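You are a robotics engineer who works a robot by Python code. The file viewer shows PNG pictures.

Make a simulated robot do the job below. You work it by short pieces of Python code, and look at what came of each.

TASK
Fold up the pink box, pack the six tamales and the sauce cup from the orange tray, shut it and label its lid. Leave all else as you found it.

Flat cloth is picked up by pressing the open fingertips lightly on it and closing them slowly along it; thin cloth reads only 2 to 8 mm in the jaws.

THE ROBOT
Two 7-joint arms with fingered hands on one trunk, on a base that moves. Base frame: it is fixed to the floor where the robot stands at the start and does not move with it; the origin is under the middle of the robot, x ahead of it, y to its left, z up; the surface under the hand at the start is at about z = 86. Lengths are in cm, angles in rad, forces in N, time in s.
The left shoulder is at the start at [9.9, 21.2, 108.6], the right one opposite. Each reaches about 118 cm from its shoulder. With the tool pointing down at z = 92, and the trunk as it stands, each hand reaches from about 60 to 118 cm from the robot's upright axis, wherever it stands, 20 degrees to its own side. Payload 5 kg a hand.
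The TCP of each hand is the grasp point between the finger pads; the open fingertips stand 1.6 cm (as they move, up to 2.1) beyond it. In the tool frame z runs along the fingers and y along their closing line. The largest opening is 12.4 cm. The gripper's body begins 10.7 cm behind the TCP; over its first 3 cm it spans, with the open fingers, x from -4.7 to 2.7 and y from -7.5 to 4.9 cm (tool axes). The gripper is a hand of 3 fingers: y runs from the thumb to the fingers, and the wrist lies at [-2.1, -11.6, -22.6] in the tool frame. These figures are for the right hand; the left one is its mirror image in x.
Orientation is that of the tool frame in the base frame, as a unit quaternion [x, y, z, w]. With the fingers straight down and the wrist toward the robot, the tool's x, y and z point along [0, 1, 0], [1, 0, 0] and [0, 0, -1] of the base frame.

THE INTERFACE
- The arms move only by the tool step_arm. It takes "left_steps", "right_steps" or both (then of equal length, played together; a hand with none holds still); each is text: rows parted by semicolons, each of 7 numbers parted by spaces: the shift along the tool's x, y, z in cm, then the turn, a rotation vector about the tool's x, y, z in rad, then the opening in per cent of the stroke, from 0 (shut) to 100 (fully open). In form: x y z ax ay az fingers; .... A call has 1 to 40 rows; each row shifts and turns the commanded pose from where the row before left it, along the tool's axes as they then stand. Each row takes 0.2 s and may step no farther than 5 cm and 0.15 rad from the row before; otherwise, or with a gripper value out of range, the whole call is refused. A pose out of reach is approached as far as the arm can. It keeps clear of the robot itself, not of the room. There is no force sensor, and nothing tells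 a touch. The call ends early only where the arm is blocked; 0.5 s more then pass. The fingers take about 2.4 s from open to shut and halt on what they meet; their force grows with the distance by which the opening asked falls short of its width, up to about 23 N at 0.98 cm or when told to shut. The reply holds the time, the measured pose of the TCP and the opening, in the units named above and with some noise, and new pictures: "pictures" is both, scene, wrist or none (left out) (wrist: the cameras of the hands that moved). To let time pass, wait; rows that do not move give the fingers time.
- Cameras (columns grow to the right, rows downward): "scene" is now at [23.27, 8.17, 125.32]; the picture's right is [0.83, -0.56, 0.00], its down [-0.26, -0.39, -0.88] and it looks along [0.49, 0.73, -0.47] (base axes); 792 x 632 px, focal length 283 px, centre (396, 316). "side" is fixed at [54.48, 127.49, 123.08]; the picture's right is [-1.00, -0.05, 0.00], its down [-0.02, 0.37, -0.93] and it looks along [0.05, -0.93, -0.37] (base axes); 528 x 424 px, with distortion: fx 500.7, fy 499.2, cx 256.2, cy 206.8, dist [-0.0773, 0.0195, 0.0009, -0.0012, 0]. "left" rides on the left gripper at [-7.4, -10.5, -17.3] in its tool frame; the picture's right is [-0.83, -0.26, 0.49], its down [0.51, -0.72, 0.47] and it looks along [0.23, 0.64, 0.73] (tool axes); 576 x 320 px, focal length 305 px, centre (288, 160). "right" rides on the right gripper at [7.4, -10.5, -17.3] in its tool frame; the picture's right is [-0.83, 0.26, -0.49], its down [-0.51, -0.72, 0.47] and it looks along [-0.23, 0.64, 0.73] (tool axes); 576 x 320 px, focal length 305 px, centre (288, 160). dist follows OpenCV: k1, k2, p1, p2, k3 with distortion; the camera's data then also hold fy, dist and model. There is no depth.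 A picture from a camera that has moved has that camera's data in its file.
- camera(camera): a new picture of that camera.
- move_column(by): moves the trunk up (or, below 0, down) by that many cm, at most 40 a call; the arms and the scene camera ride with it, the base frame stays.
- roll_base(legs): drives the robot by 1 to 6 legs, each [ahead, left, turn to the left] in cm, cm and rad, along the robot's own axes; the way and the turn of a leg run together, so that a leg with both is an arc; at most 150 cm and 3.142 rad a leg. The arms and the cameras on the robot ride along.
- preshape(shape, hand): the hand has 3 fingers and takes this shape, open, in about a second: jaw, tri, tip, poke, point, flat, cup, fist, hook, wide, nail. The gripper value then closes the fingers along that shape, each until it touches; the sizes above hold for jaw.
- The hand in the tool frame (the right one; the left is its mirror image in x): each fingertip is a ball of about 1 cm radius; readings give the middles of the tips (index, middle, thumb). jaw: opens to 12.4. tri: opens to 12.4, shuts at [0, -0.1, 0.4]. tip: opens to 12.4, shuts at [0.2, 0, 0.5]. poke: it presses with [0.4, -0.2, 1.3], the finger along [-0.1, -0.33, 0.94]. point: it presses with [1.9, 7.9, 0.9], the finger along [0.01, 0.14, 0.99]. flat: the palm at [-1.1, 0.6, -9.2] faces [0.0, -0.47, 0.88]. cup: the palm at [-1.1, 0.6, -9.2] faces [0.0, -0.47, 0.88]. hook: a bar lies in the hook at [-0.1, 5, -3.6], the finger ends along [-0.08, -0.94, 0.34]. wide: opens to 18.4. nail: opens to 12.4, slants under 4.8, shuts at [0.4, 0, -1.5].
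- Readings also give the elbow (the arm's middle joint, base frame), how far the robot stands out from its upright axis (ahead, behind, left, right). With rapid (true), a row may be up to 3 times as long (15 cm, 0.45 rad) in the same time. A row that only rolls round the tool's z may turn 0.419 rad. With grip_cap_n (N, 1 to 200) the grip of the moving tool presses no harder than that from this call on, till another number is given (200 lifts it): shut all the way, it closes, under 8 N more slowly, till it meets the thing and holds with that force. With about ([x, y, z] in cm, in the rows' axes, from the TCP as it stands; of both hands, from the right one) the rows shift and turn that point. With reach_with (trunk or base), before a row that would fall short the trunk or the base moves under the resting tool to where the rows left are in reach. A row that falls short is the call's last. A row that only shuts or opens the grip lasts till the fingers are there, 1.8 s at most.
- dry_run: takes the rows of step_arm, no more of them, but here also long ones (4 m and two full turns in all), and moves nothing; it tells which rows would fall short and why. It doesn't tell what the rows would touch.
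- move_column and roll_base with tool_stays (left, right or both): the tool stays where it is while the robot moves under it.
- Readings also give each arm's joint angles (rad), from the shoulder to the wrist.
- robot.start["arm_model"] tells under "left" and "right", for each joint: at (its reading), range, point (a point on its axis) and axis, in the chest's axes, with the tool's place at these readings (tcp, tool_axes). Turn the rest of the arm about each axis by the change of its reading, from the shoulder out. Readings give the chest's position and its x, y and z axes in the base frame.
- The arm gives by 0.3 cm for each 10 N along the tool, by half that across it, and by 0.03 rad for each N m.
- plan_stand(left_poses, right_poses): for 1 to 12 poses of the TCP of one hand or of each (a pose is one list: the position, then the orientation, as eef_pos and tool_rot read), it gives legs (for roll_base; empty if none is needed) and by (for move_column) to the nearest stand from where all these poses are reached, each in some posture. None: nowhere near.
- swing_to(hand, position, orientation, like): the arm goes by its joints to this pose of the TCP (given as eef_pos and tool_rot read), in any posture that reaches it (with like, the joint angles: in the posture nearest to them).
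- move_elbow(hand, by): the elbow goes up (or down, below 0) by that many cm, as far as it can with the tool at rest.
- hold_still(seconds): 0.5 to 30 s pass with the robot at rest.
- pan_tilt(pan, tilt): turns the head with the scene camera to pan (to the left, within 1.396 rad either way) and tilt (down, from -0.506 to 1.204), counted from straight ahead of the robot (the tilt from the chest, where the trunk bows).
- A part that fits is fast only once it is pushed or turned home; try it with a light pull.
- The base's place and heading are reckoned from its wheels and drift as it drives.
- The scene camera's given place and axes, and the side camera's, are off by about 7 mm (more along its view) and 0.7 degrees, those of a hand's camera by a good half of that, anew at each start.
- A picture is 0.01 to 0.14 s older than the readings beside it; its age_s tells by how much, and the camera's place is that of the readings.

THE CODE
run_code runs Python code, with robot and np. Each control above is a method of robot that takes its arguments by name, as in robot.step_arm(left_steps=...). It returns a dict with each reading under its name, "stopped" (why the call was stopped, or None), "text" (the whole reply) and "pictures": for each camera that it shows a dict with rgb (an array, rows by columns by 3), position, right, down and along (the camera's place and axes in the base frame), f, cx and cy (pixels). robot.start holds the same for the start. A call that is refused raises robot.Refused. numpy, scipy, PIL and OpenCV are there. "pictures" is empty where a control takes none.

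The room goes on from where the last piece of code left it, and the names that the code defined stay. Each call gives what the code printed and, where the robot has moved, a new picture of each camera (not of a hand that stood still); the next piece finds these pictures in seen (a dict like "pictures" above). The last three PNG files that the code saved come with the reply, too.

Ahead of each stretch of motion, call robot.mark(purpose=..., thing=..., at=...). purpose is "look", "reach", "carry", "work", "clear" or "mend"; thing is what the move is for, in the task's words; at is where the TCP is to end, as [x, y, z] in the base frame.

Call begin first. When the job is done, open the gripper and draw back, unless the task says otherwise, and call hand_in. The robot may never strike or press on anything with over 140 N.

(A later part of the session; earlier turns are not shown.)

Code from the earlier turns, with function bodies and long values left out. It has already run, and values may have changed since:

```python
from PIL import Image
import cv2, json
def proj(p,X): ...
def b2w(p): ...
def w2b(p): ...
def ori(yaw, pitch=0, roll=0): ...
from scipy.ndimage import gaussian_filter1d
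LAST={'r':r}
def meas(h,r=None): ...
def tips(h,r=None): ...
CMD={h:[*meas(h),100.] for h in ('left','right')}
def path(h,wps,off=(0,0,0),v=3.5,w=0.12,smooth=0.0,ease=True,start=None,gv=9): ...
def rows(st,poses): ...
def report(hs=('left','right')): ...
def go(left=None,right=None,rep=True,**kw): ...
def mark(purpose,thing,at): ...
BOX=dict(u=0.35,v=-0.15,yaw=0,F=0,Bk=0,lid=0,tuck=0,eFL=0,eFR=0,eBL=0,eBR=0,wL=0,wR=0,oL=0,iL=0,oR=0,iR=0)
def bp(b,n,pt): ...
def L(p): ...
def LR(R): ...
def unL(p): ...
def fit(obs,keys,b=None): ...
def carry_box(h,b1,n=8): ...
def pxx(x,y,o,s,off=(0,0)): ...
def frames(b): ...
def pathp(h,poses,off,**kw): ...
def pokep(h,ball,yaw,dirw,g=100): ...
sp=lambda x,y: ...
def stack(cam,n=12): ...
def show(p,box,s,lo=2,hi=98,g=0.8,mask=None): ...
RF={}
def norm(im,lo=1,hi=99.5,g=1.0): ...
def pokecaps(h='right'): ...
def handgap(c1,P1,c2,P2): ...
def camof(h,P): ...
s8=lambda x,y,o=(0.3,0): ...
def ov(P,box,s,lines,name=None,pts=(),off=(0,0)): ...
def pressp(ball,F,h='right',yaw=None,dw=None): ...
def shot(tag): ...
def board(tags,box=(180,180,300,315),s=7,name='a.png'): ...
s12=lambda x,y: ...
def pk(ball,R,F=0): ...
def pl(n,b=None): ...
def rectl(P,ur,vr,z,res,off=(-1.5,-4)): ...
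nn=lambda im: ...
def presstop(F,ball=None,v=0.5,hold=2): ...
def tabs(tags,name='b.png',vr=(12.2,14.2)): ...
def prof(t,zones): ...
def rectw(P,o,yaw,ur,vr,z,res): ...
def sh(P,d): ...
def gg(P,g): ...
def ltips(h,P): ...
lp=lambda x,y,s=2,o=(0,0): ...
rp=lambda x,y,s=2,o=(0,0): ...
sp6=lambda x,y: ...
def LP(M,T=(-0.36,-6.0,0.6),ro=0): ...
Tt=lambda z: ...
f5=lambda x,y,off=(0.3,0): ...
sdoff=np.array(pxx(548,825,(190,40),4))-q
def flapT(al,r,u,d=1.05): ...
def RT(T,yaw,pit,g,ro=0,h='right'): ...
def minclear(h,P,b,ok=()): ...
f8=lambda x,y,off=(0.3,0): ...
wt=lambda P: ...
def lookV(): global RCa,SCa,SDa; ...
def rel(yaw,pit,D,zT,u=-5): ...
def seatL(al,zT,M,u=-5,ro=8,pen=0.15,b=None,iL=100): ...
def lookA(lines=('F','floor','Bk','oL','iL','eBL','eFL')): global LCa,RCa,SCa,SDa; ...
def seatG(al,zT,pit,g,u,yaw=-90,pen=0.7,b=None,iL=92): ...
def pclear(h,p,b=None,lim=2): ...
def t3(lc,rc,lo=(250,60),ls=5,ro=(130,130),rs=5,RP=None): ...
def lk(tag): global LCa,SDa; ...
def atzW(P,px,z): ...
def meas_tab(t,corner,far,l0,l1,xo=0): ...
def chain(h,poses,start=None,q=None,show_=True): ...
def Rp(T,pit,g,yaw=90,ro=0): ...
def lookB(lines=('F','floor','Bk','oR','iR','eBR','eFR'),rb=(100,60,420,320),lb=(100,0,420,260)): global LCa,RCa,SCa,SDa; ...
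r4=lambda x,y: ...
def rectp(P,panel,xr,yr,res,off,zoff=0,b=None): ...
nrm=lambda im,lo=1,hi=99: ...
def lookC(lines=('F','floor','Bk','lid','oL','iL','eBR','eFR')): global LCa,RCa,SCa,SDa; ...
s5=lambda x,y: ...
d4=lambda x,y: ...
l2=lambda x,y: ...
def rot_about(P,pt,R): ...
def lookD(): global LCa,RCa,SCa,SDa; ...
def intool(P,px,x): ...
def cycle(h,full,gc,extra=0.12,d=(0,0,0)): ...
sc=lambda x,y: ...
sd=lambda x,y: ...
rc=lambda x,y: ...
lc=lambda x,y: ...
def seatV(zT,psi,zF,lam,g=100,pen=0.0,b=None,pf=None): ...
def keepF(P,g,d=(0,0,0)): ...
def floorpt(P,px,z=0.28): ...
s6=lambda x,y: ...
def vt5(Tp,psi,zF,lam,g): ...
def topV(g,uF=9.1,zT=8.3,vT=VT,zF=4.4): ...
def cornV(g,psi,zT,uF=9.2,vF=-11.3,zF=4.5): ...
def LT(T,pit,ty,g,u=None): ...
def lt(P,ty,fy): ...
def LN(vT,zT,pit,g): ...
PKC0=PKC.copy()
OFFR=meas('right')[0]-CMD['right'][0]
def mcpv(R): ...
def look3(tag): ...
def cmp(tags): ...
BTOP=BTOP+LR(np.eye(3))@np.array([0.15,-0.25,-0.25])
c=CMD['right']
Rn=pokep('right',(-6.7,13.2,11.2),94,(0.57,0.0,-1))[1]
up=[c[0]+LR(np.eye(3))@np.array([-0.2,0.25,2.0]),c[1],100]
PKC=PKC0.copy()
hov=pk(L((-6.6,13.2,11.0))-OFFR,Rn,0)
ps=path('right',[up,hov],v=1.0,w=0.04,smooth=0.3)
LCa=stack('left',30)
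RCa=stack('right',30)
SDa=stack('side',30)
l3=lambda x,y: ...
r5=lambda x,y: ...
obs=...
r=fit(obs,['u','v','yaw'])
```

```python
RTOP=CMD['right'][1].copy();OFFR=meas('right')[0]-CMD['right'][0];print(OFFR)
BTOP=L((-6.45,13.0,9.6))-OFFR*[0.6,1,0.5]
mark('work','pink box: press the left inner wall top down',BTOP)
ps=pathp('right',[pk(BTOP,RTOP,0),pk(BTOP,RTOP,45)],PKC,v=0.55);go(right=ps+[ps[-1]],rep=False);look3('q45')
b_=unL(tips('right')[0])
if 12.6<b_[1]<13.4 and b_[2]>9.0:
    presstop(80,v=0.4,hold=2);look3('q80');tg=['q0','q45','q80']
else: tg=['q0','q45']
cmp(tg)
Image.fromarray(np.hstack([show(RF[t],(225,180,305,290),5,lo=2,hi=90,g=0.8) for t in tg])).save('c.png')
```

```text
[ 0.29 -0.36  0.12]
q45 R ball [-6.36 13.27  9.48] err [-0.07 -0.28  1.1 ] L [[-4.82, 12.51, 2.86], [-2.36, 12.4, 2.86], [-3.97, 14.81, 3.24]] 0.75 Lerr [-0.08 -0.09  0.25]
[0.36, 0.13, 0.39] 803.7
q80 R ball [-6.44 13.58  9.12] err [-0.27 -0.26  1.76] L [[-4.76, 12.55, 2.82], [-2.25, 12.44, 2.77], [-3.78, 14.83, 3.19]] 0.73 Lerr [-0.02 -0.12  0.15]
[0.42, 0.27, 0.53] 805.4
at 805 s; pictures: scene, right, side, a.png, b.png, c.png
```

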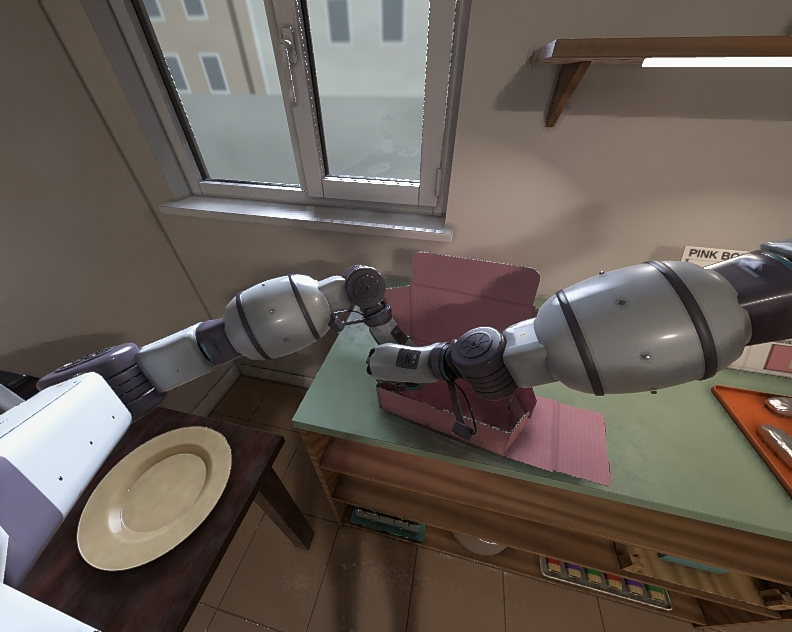

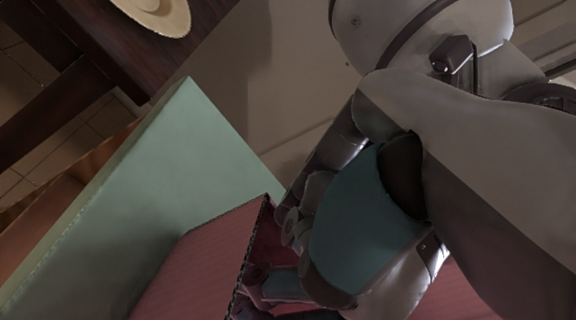

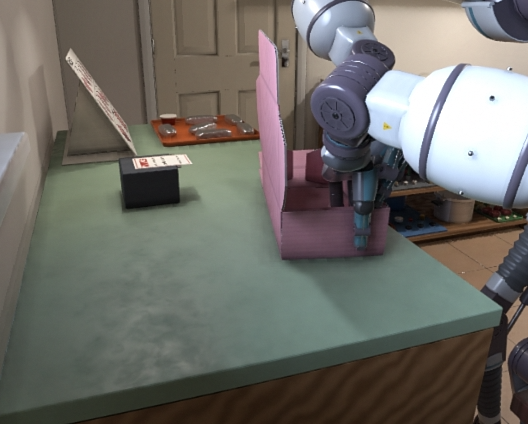

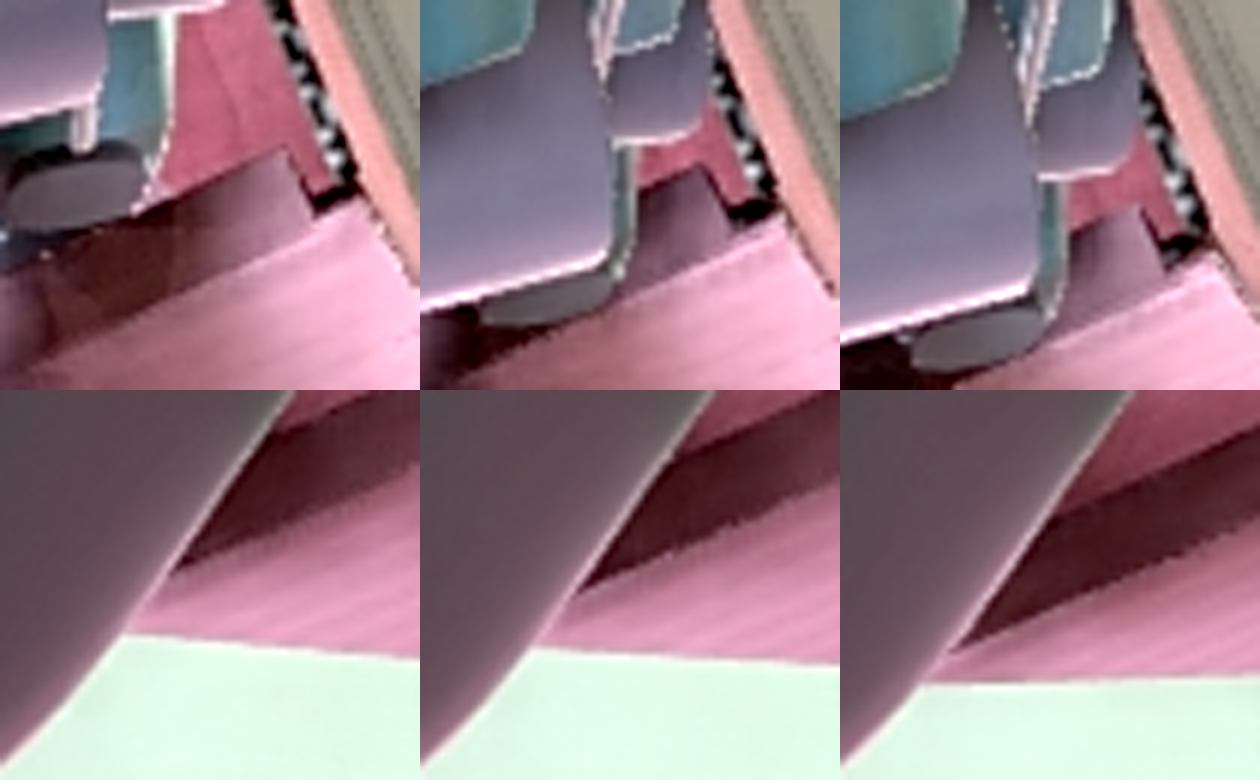

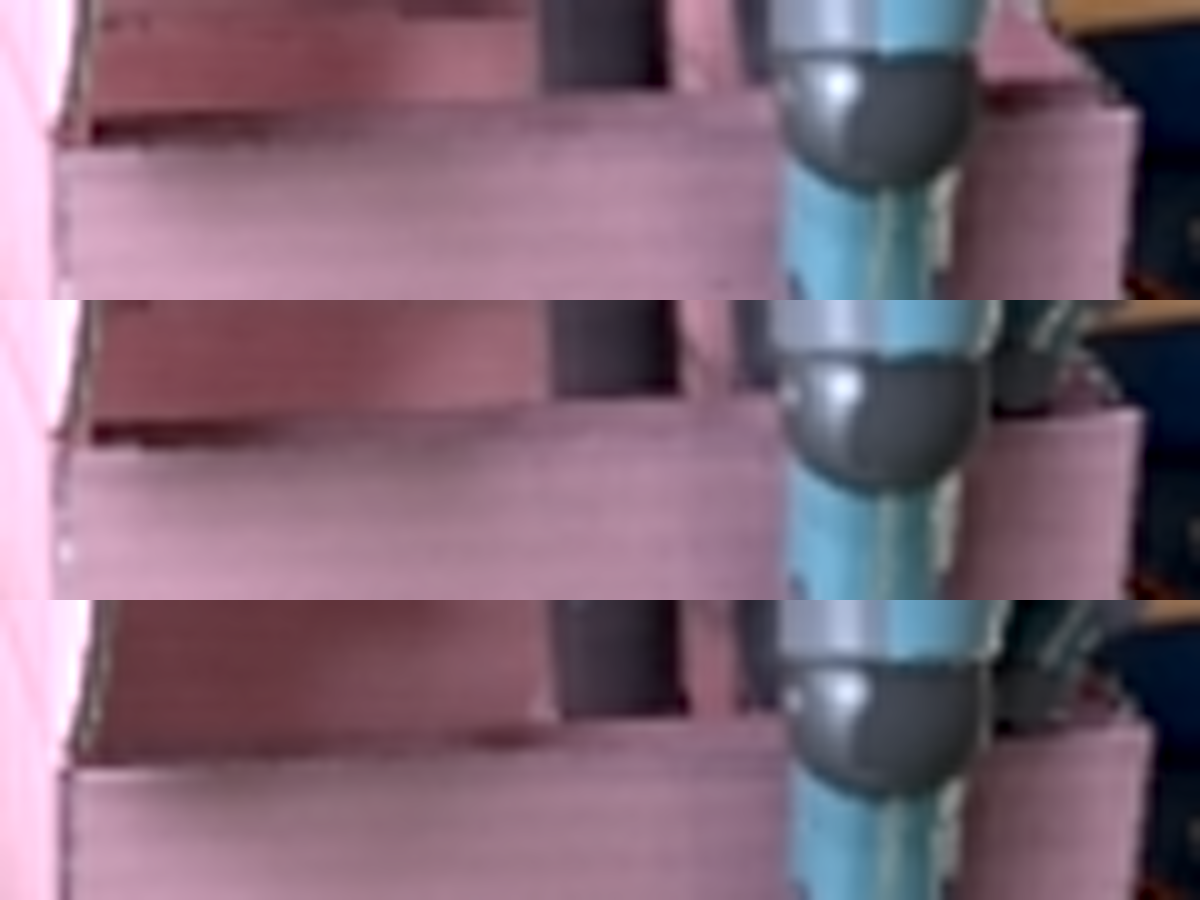

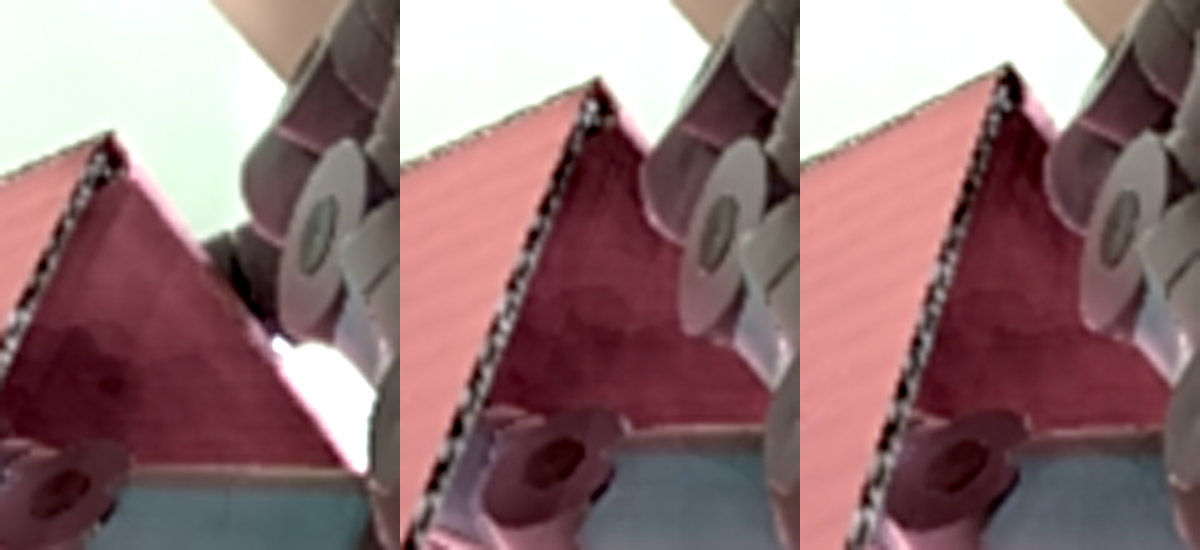

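```python
BTOP=BTOP+LR(np.eye(3))@np.array([0,-0.65,0])
mark('work','pink box: press the left inner wall top down',BTOP)
presstop(82,v=0.22,hold=2);look3('q82')
tg=['q0','q80','q82'];cmp(tg)
Image.fromarray(np.hstack([show(RF[t],(235,180,290,240),7,lo=2,hi=90,g=0.8) for t in tg])).save('c.png')
```

```text
q82 R ball [-6.42 13.11  9.24] err [-0.22 -0.04  1.85] L [[-4.68, 12.28, 2.85], [-2.36, 12.2, 2.71], [-3.8, 14.65, 3.13]] 0.73 Lerr [-0.03 -0.26  0.19]
[0.39, 0.24, 0.44] 807.0
at 807 s; pictures: scene, right, side, a.png, b.png, c.png
```

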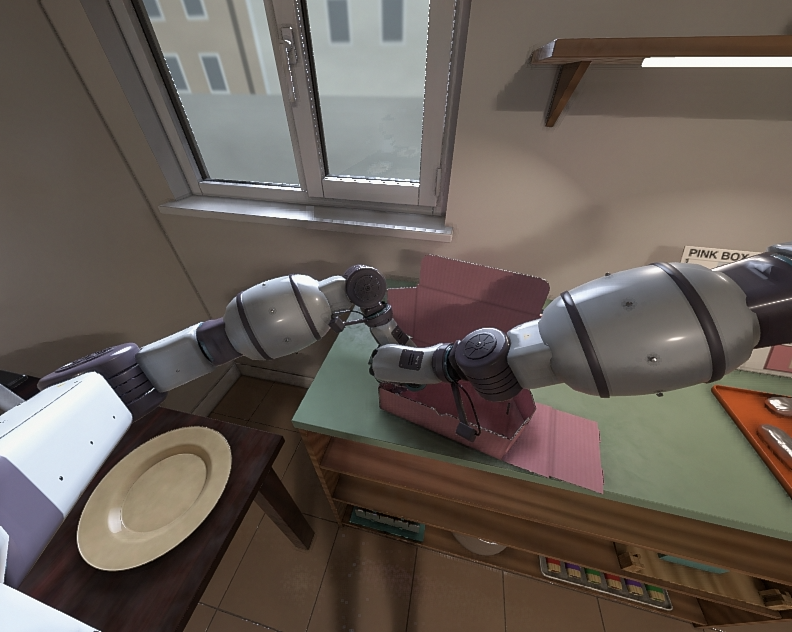

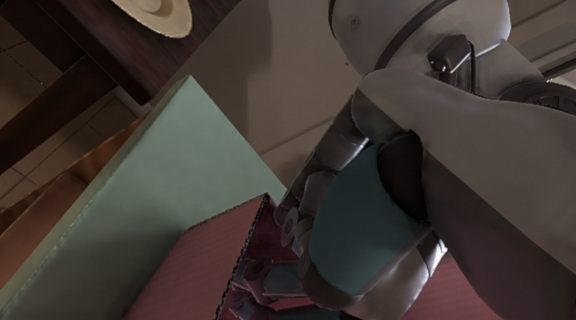

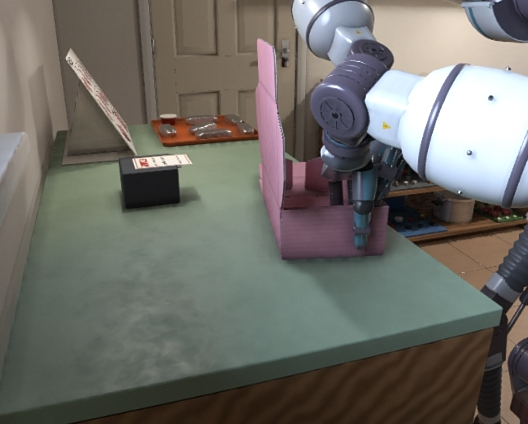

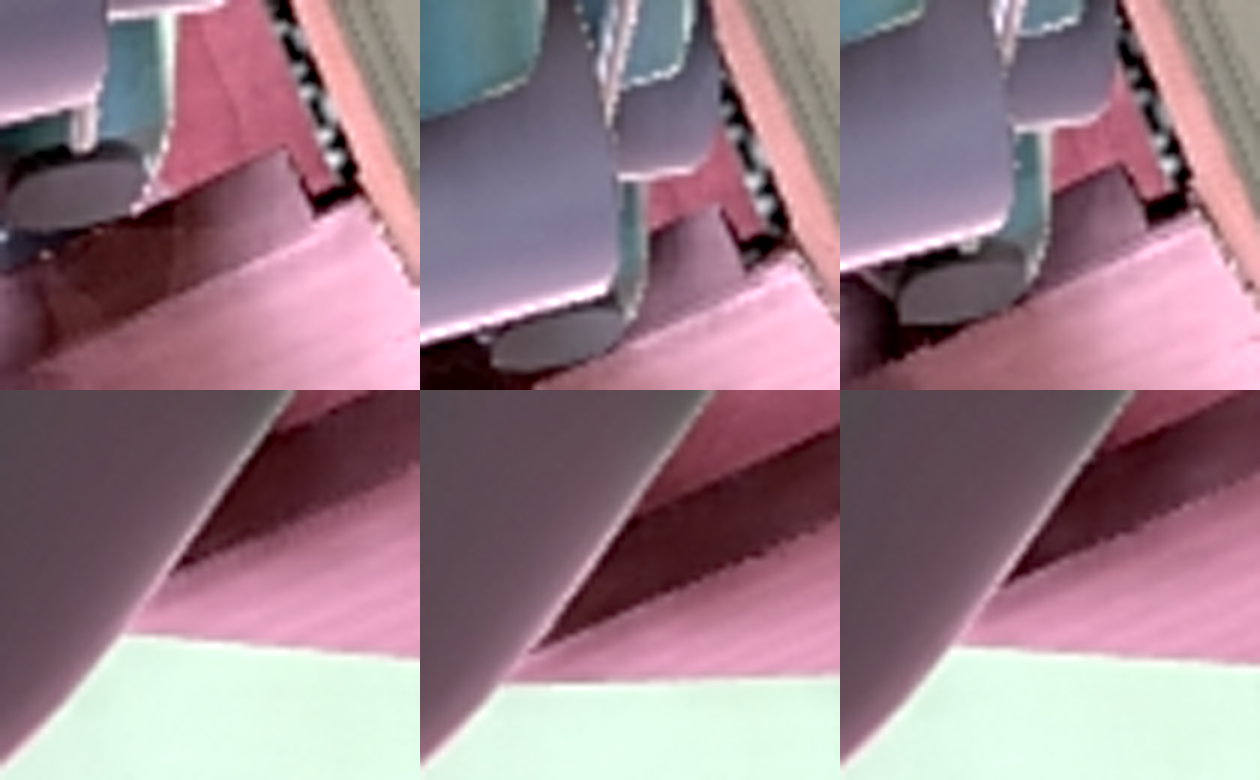

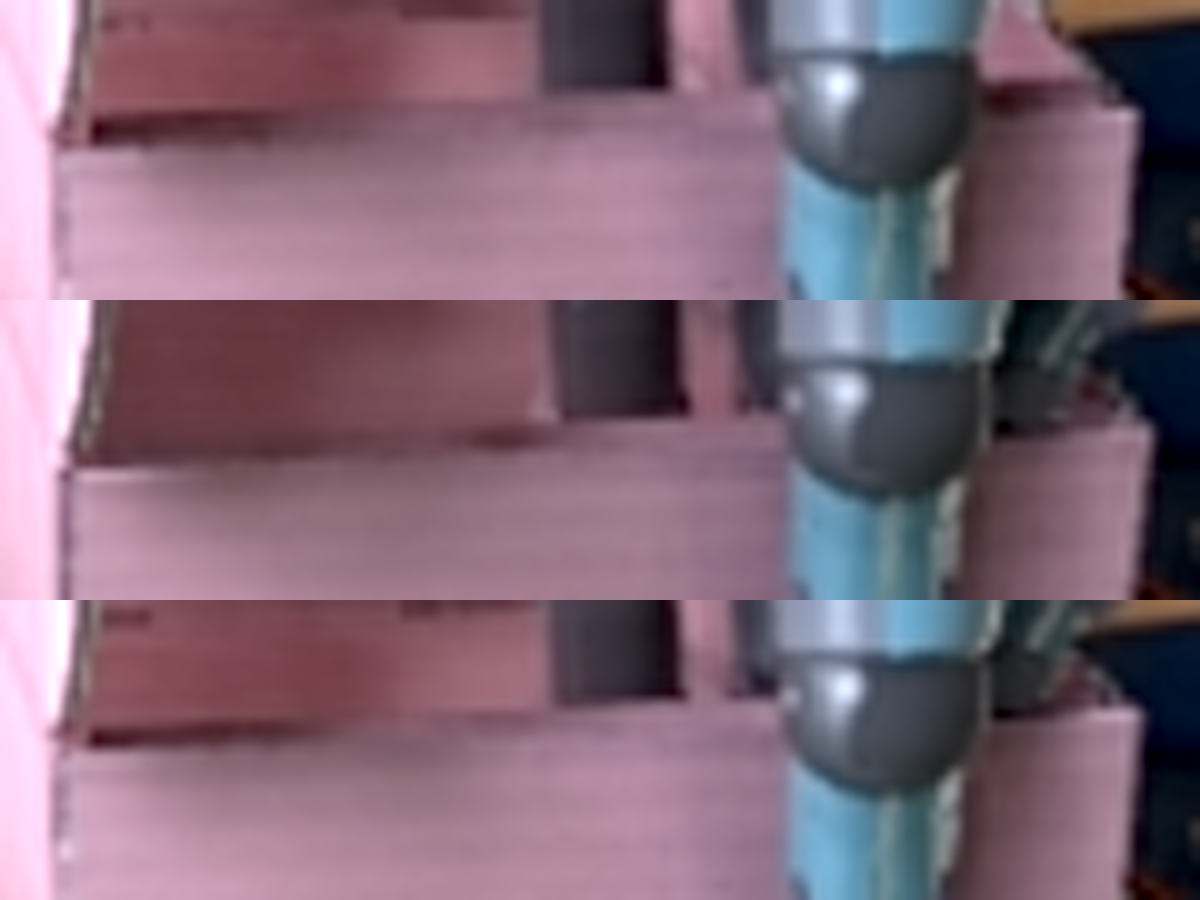

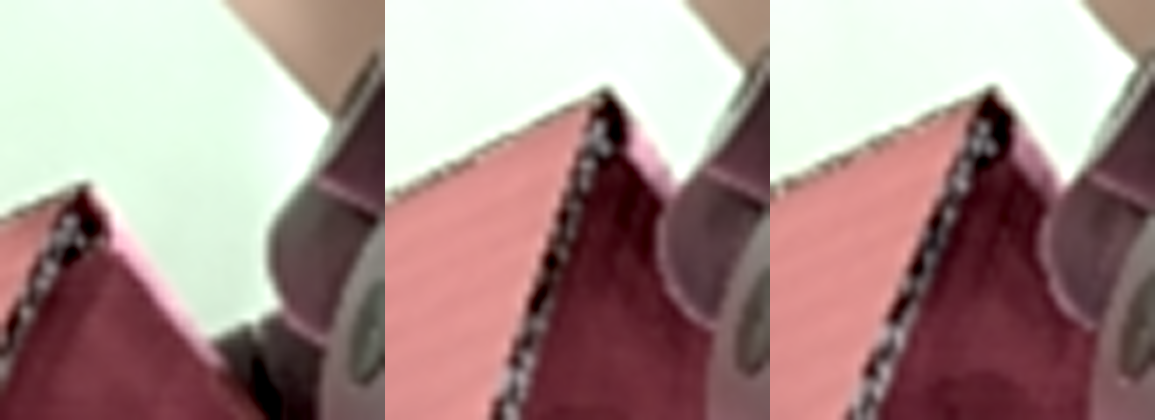

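```python
def prof(P,ur,off,z=8.6,vr=(12.2,14.8),ch=1):
    C=unL(w2b(P['position']));us=np.linspace(*ur,15);vs=np.arange(*vr,0.02);out=[]
    for u_ in us:
        X=np.array([L((u_,v_,z)) for v_ in vs]);q=proj(P,b2w(X))+np.array(off)
        out.append(cv2.remap(P['rgb'].astype(np.float32),q[None,:,0].astype(np.float32),q[None,:,1].astype(np.float32),cv2.INTER_CUBIC)[0])
    pr=np.mean(out,0);el=np.degrees(np.arctan2(C[2]-z,abs(C[1]-13.5)));return vs,pr,el
def edges(vs,pr,n=3):
    g=np.linalg.norm(np.gradient(gaussian_filter1d(np.log(pr+3),1.0,axis=0),axis=0),axis=1)
    pk_=[i for i in range(1,len(g)-1) if g[i]>g[i-1] and g[i]>=g[i+1]];pk_=sorted(sorted(pk_,key=lambda i:-g[i])[:n]);return [(round(float(vs[i]),2),round(float(g[i]),3)) for i in pk_]
def strip(t):
    vs,pr,el=prof(RF[t+'l'],(1.5,3.5),(-9,-10));a=edges(vs,pr,2)
    vs,pr,e2=prof(RF[t+'s'],(5.0,7.0),sdoff,vr=(11,16.5));b=edges(vs,pr,2)
    vs,pr,e3=prof(RF[t],(-7.55,-7.35),(-1.5,-4),vr=(12,15));c=edges(vs,pr,2)
    print(t,'L %.0f'%el,a,'%.3f'%((a[1][0]-a[0][0])*np.sin(np.radians(el))),'| side %.0f'%e2,b,'%.3f'%((b[1][0]-b[0][0])*np.sin(np.radians(e2))),'| R %.0f'%e3,c,'%.3f'%((c[1][0]-c[0][0])*np.sin(np.radians(e3))))
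for t in ('p0','p40','p75','q0','q45','q80','q82'): strip(t)
ims=[]
for t in ('q0','q45','q82'):
    im,U,V=rectl(RF[t+'l'],(-9,8),(11.5,15.5),8.6,0.015,off=(-9,-10));ims.append(nrm(im,1,97))
Image.fromarray(np.vstack(ims)).save('a.png')
```

```text
p0 L 64 [(12.22, 0.212), (12.34, 0.148)] 0.107 | side 22 [(13.38, 0.028), (14.88, 0.026)] 0.560 | R 35 [(13.36, 0.062), (13.7, 0.19)] 0.194
p40 L 63 [(12.26, 0.289), (12.42, 0.15)] 0.143 | side 22 [(13.66, 0.032), (14.94, 0.031)] 0.478 | R 28 [(12.42, 0.254), (12.94, 0.059)] 0.241
p75 L 63 [(12.28, 0.276), (12.42, 0.148)] 0.124 | side 22 [(12.72, 0.034), (14.14, 0.025)] 0.530 | R 24 [(13.62, 0.108), (14.12, 0.141)] 0.200
q0 L 63 [(12.28, 0.133), (12.94, 0.079)] 0.590 | side 22 [(12.72, 0.037), (14.12, 0.025)] 0.523 | R 35 [(13.54, 0.124), (13.78, 0.053)] 0.139
q45 L 63 [(12.32, 0.239), (12.46, 0.131)] 0.125 | side 22 [(13.02, 0.031), (14.14, 0.037)] 0.418 | R 31 [(13.86, 0.112), (14.1, 0.132)] 0.125
q80 L 63 [(12.38, 0.237), (13.76, 0.144)] 1.227 | side 22 [(14.82, 0.025), (14.88, 0.025)] 0.022 | R 31 [(13.06, 0.06), (13.92, 0.31)] 0.438
q82 L 63 [(12.28, 0.26), (12.42, 0.137)] 0.125 | side 22 [(13.2, 0.031), (14.12, 0.036)] 0.343 | R 30 [(13.5, 0.189), (14.08, 0.093)] 0.290
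at 807 s; pictures: a.png
```

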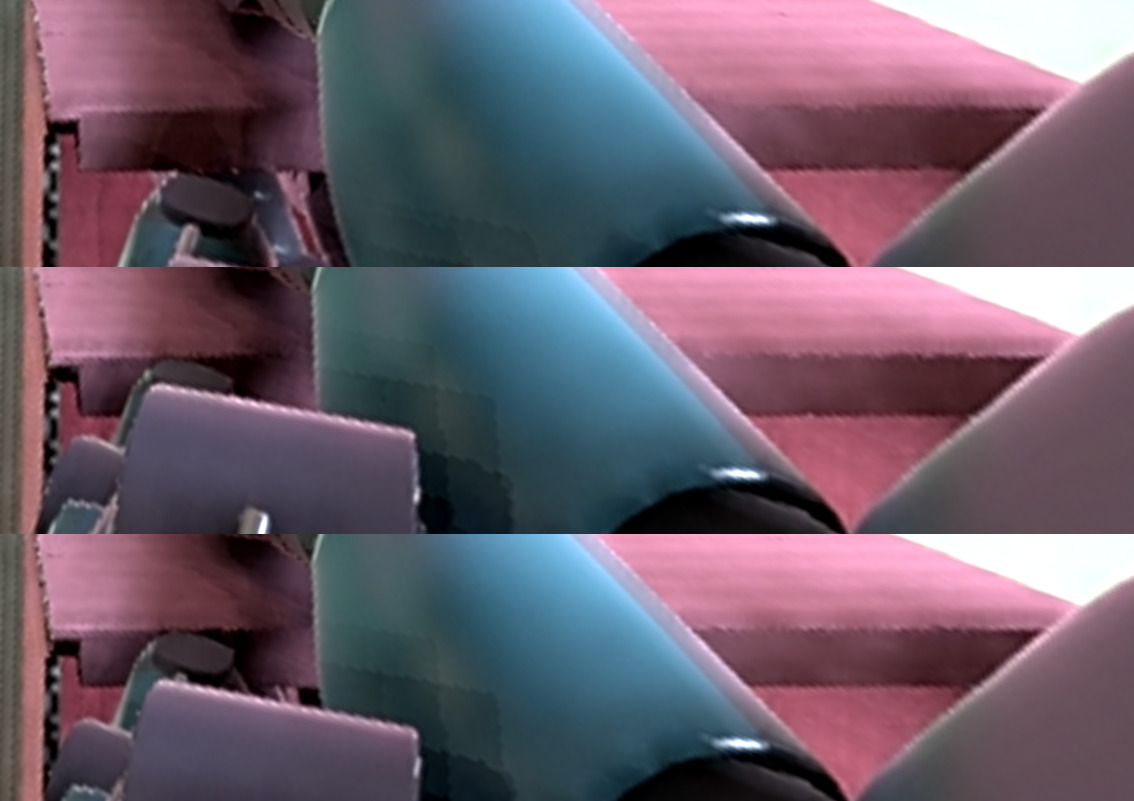

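```python
def strip(t):
    vs,pr,el=prof(RF[t+'l'],(3.4,4.6),(-9,-10),vr=(12.6,14.6));a=edges(vs,pr,2)
    vs,pr,e2=prof(RF[t+'s'],(5.0,7.0),sdoff,vr=(11,16.5));b=edges(vs,pr,2)
    wl=a[1][0]-a[0][0];ws=(b[1][0]-b[0][0])*np.sin(np.radians(e2))
    print(t,'L',a,'%.2f'%wl,'| side',b,'%.3f'%ws,'dz %.2f'%((ws-0.375*wl)/0.736))
B2=BTOP+LR(np.eye(3))@np.array([0,-0.22,0])
mark('work','pink box: press the left tabs home',BTOP)
presstop(105,ball=B2,v=0.3,hold=2);look3('q105')
ps=pathp('right',[pk(BTOP+LR(np.eye(3))@np.array([0,0.45,0]),RTOP,10),pk(BTOP+LR(np.eye(3))@np.array([0,0.55,0.7]),RTOP,0)],PKC,v=0.9)
mark('work','pink box: check that the left tabs hold',ps[-1][0])
go(right=ps+[ps[-1]]*2,rep=False);look3('r0')
for t in ('p0','q0','q45','q82','q105','r0'): strip(t)
tg=['q0','q105','r0'];cmp(tg)
Image.fromarray(np.hstack([show(RF[t],(230,180,290,245),7,lo=2,hi=90,g=0.8) for t in tg])).save('c.png')
```

```text
q105 R ball [-6.39 13.23  9.24] err [-0.24 -0.15  2.42] L [[-4.69, 12.28, 2.85], [-2.38, 12.2, 2.71], [-3.83, 14.65, 3.13]] 0.73 Lerr [-0.05 -0.25  0.19]
[0.41, 0.59, 0.51] 808.5
r0 R ball [-6.34 12.89 10.26] err [ 0.25 -0.39  0.08] L [[-4.63, 12.38, 2.95], [-2.19, 12.44, 2.88], [-3.76, 14.75, 3.22]] 0.77 Lerr [ 0.04 -0.16  0.29]
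[0.5, 0.11, 0.42] 810.9
p0 L [(13.5, 0.269), (14.46, 0.11)] 0.96 | side [(13.38, 0.028), (14.88, 0.026)] 0.560 dz 0.27
q0 L [(12.96, 0.205), (13.92, 0.098)] 0.96 | side [(12.72, 0.037), (14.12, 0.025)] 0.523 dz 0.22
q45 L [(13.28, 0.205), (14.18, 0.131)] 0.90 | side [(13.02, 0.031), (14.14, 0.037)] 0.418 dz 0.11
q82 L [(13.22, 0.166), (14.08, 0.121)] 0.86 | side [(13.2, 0.031), (14.12, 0.036)] 0.343 dz 0.03
q105 L [(13.28, 0.21), (14.12, 0.148)] 0.84 | side [(13.3, 0.023), (14.14, 0.033)] 0.314 dz -0.00
r0 L [(13.28, 0.277), (14.12, 0.136)] 0.84 | side [(13.3, 0.024), (14.14, 0.034)] 0.314 dz -0.00
at 811 s; pictures: scene, right, side, a.png, b.png, c.png
```

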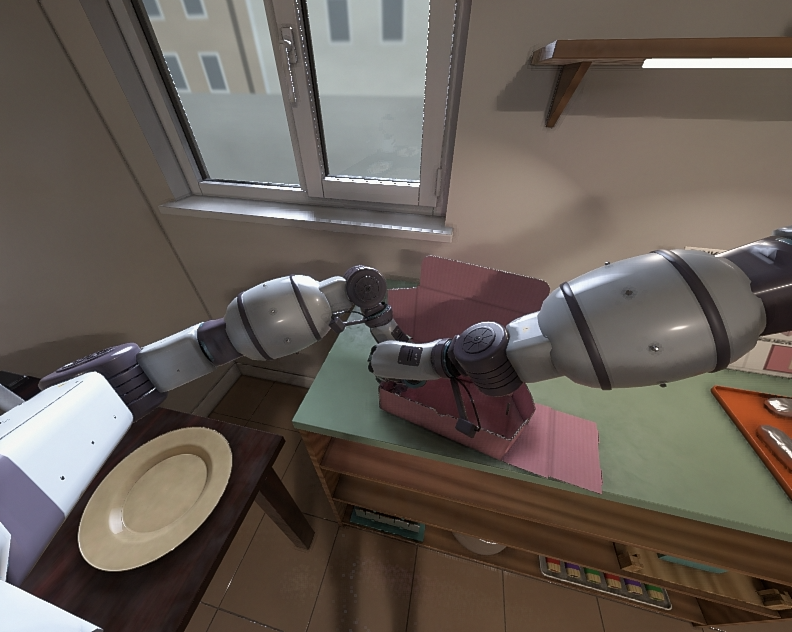

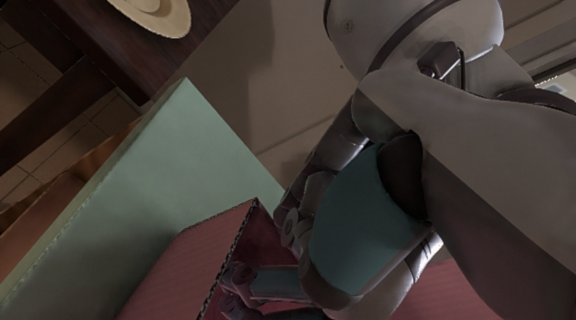

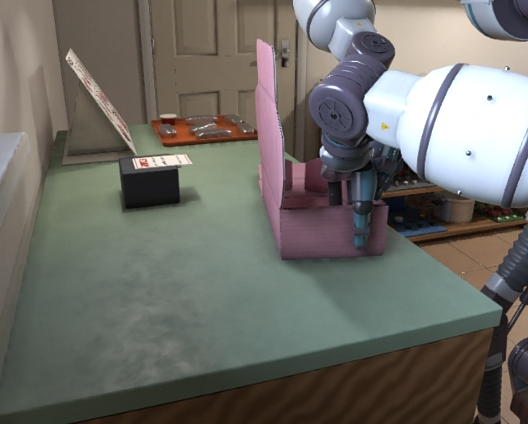

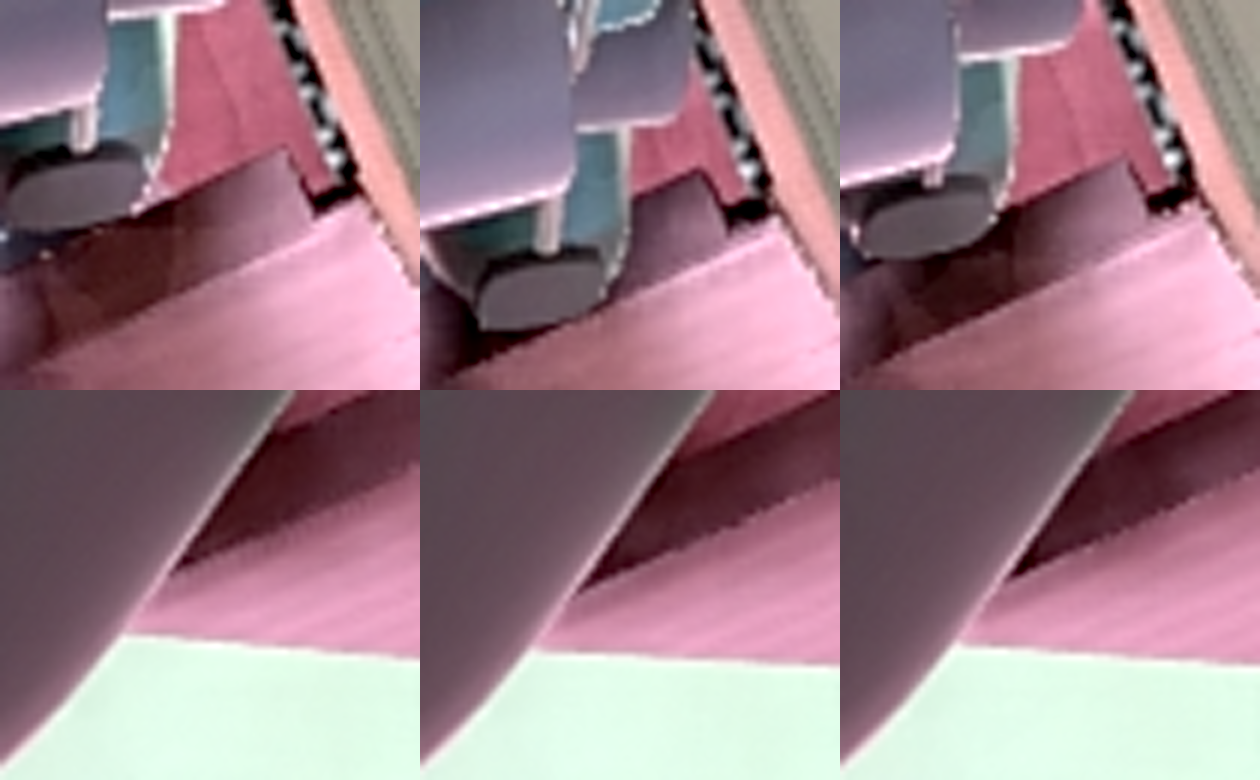

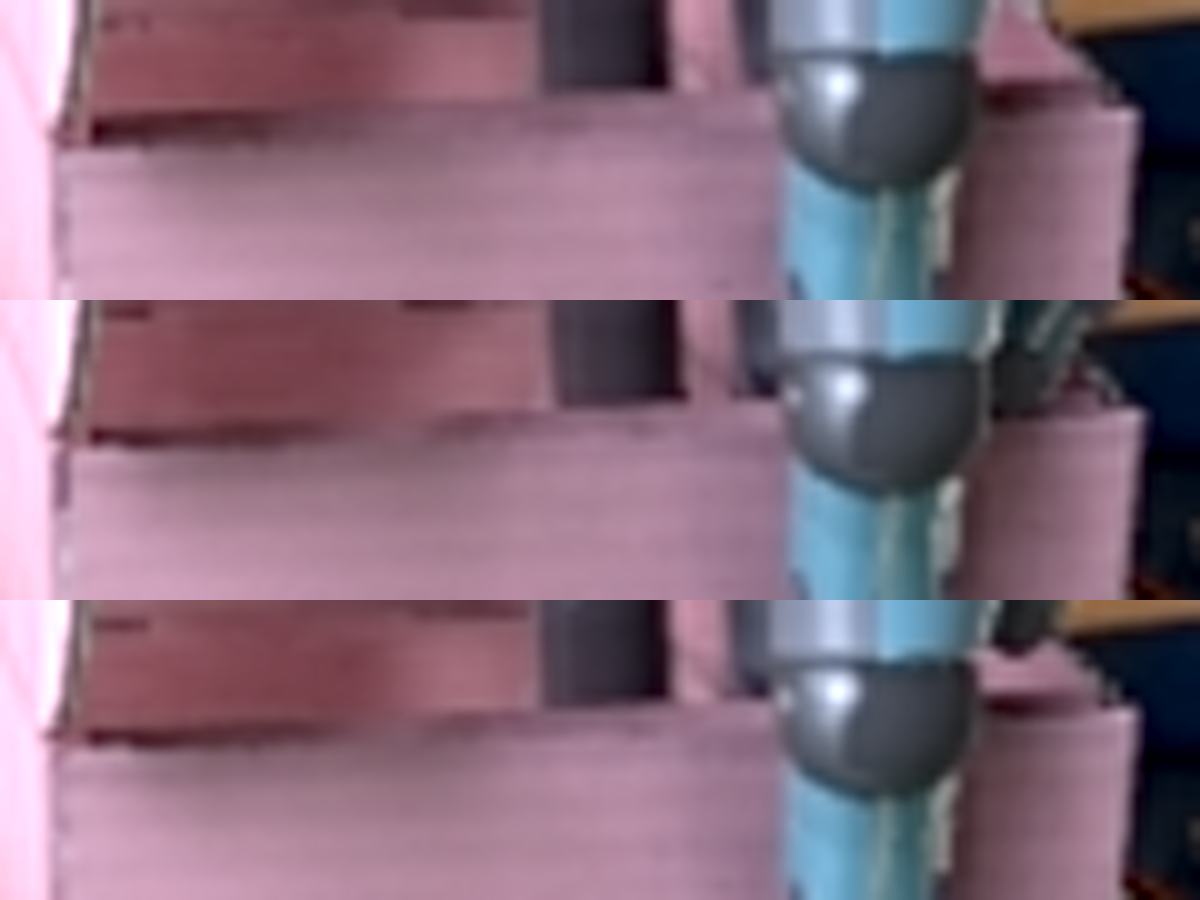

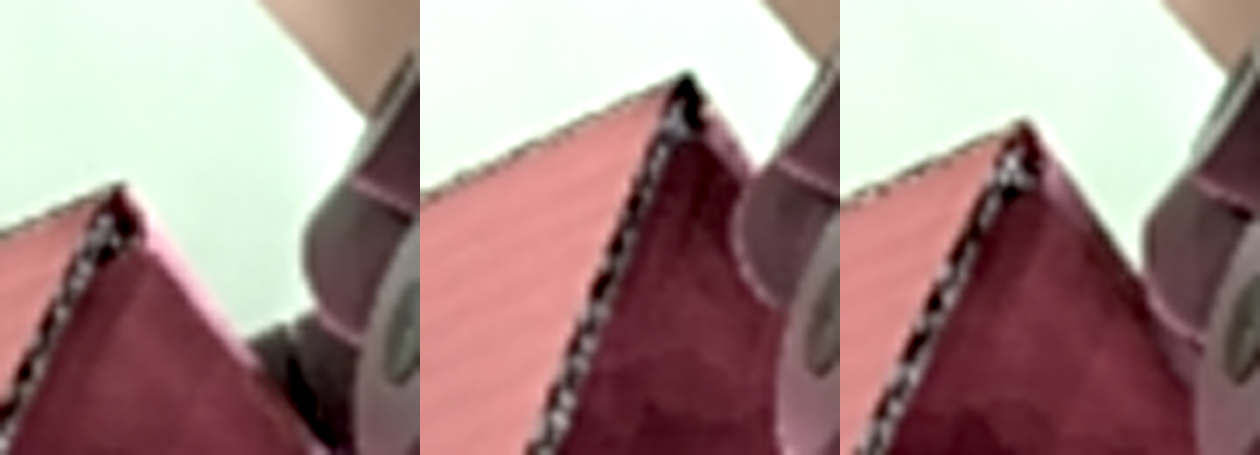

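```python
import inspect
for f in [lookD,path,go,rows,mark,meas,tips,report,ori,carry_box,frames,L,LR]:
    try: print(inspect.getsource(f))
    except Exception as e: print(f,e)
lookD()
print(BOX)
```

```text
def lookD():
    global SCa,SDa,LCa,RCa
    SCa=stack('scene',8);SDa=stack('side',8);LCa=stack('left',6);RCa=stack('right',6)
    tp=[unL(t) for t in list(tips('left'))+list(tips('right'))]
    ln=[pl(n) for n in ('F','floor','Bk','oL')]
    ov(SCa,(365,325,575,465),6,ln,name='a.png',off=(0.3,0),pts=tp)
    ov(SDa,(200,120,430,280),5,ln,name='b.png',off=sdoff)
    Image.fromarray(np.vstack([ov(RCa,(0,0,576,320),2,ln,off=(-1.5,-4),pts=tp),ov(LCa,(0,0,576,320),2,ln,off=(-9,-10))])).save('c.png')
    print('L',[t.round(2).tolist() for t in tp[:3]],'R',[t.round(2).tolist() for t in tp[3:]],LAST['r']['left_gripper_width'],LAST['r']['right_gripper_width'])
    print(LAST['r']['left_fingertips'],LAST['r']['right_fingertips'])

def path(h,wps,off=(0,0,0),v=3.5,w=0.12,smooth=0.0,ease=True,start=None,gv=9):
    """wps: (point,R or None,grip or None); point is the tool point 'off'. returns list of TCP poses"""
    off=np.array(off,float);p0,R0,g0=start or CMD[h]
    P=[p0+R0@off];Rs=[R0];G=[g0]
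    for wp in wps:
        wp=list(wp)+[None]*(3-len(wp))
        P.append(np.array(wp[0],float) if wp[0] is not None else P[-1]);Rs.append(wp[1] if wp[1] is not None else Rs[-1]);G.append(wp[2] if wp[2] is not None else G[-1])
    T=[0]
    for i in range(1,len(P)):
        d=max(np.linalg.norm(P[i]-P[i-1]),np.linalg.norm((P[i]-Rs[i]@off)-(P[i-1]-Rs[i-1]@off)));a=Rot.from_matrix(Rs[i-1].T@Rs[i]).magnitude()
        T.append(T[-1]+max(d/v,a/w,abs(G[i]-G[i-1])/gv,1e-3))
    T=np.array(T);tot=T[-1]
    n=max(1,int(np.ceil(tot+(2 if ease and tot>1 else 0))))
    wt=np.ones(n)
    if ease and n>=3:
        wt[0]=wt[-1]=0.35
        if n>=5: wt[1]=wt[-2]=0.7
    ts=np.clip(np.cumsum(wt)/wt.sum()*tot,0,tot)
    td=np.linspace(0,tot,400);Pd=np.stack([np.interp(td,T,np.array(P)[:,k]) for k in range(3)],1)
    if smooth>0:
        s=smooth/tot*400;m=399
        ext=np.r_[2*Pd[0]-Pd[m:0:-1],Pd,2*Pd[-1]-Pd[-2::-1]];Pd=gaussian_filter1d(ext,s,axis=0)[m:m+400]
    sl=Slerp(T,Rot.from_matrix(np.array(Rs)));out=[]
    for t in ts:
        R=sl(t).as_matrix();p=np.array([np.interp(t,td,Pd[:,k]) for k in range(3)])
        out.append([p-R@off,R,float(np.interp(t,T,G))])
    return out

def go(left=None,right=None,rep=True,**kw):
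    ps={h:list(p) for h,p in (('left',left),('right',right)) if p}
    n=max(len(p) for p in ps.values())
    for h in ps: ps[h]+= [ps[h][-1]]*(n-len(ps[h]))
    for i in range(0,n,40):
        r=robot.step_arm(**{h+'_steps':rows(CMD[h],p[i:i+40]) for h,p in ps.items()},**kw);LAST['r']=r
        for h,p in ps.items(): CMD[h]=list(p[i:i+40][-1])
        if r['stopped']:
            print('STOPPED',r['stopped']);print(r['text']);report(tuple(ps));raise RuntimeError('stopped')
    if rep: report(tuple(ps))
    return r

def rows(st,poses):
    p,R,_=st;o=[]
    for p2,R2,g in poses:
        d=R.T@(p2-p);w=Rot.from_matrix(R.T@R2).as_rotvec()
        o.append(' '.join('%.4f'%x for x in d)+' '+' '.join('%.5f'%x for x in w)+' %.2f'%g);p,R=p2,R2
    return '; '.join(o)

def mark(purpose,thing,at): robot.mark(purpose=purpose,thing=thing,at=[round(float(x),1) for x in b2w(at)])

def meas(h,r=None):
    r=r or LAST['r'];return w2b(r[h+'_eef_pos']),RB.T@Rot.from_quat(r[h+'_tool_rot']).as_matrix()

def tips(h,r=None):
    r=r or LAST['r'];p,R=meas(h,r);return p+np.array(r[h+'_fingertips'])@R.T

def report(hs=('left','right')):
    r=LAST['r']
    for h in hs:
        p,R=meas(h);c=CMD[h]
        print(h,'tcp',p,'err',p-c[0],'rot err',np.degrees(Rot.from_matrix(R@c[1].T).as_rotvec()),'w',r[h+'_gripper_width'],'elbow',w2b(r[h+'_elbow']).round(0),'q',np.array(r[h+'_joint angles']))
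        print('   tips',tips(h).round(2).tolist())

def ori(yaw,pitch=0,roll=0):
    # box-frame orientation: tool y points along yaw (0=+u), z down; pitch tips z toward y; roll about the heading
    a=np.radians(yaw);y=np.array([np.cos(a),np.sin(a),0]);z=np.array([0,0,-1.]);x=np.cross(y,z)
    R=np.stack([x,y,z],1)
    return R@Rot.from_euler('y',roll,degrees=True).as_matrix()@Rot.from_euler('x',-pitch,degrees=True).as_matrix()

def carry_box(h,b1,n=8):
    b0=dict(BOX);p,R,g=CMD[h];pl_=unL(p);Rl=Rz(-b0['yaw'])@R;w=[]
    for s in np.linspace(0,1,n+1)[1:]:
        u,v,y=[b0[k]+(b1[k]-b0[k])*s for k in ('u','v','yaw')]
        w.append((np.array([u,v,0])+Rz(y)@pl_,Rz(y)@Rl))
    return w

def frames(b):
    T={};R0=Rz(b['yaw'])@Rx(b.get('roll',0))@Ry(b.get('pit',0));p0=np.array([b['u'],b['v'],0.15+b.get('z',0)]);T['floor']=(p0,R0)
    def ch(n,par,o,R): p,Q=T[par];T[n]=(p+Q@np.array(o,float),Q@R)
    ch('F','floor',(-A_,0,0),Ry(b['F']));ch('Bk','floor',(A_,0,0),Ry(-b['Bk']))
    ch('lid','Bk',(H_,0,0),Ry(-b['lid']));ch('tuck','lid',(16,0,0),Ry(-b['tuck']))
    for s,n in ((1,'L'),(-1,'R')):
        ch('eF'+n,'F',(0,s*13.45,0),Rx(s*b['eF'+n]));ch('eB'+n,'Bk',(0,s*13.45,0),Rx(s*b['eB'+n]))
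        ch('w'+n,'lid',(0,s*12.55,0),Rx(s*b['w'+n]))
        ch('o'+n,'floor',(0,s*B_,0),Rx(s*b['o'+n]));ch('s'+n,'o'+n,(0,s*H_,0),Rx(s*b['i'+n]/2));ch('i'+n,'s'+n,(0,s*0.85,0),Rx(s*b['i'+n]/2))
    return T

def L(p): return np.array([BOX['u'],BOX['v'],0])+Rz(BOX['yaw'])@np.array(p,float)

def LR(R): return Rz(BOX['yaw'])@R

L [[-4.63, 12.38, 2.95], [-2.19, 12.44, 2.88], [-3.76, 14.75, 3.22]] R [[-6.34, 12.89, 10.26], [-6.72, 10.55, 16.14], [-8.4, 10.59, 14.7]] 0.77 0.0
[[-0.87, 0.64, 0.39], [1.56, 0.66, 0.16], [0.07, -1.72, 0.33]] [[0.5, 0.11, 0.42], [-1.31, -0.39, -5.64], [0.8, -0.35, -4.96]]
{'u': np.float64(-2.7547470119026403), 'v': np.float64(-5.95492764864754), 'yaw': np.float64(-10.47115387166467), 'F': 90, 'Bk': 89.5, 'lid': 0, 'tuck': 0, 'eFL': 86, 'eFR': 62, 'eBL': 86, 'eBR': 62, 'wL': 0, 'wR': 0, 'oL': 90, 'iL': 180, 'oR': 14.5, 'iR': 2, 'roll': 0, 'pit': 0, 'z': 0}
at 811 s; pictures: a.png, b.png, c.png
```

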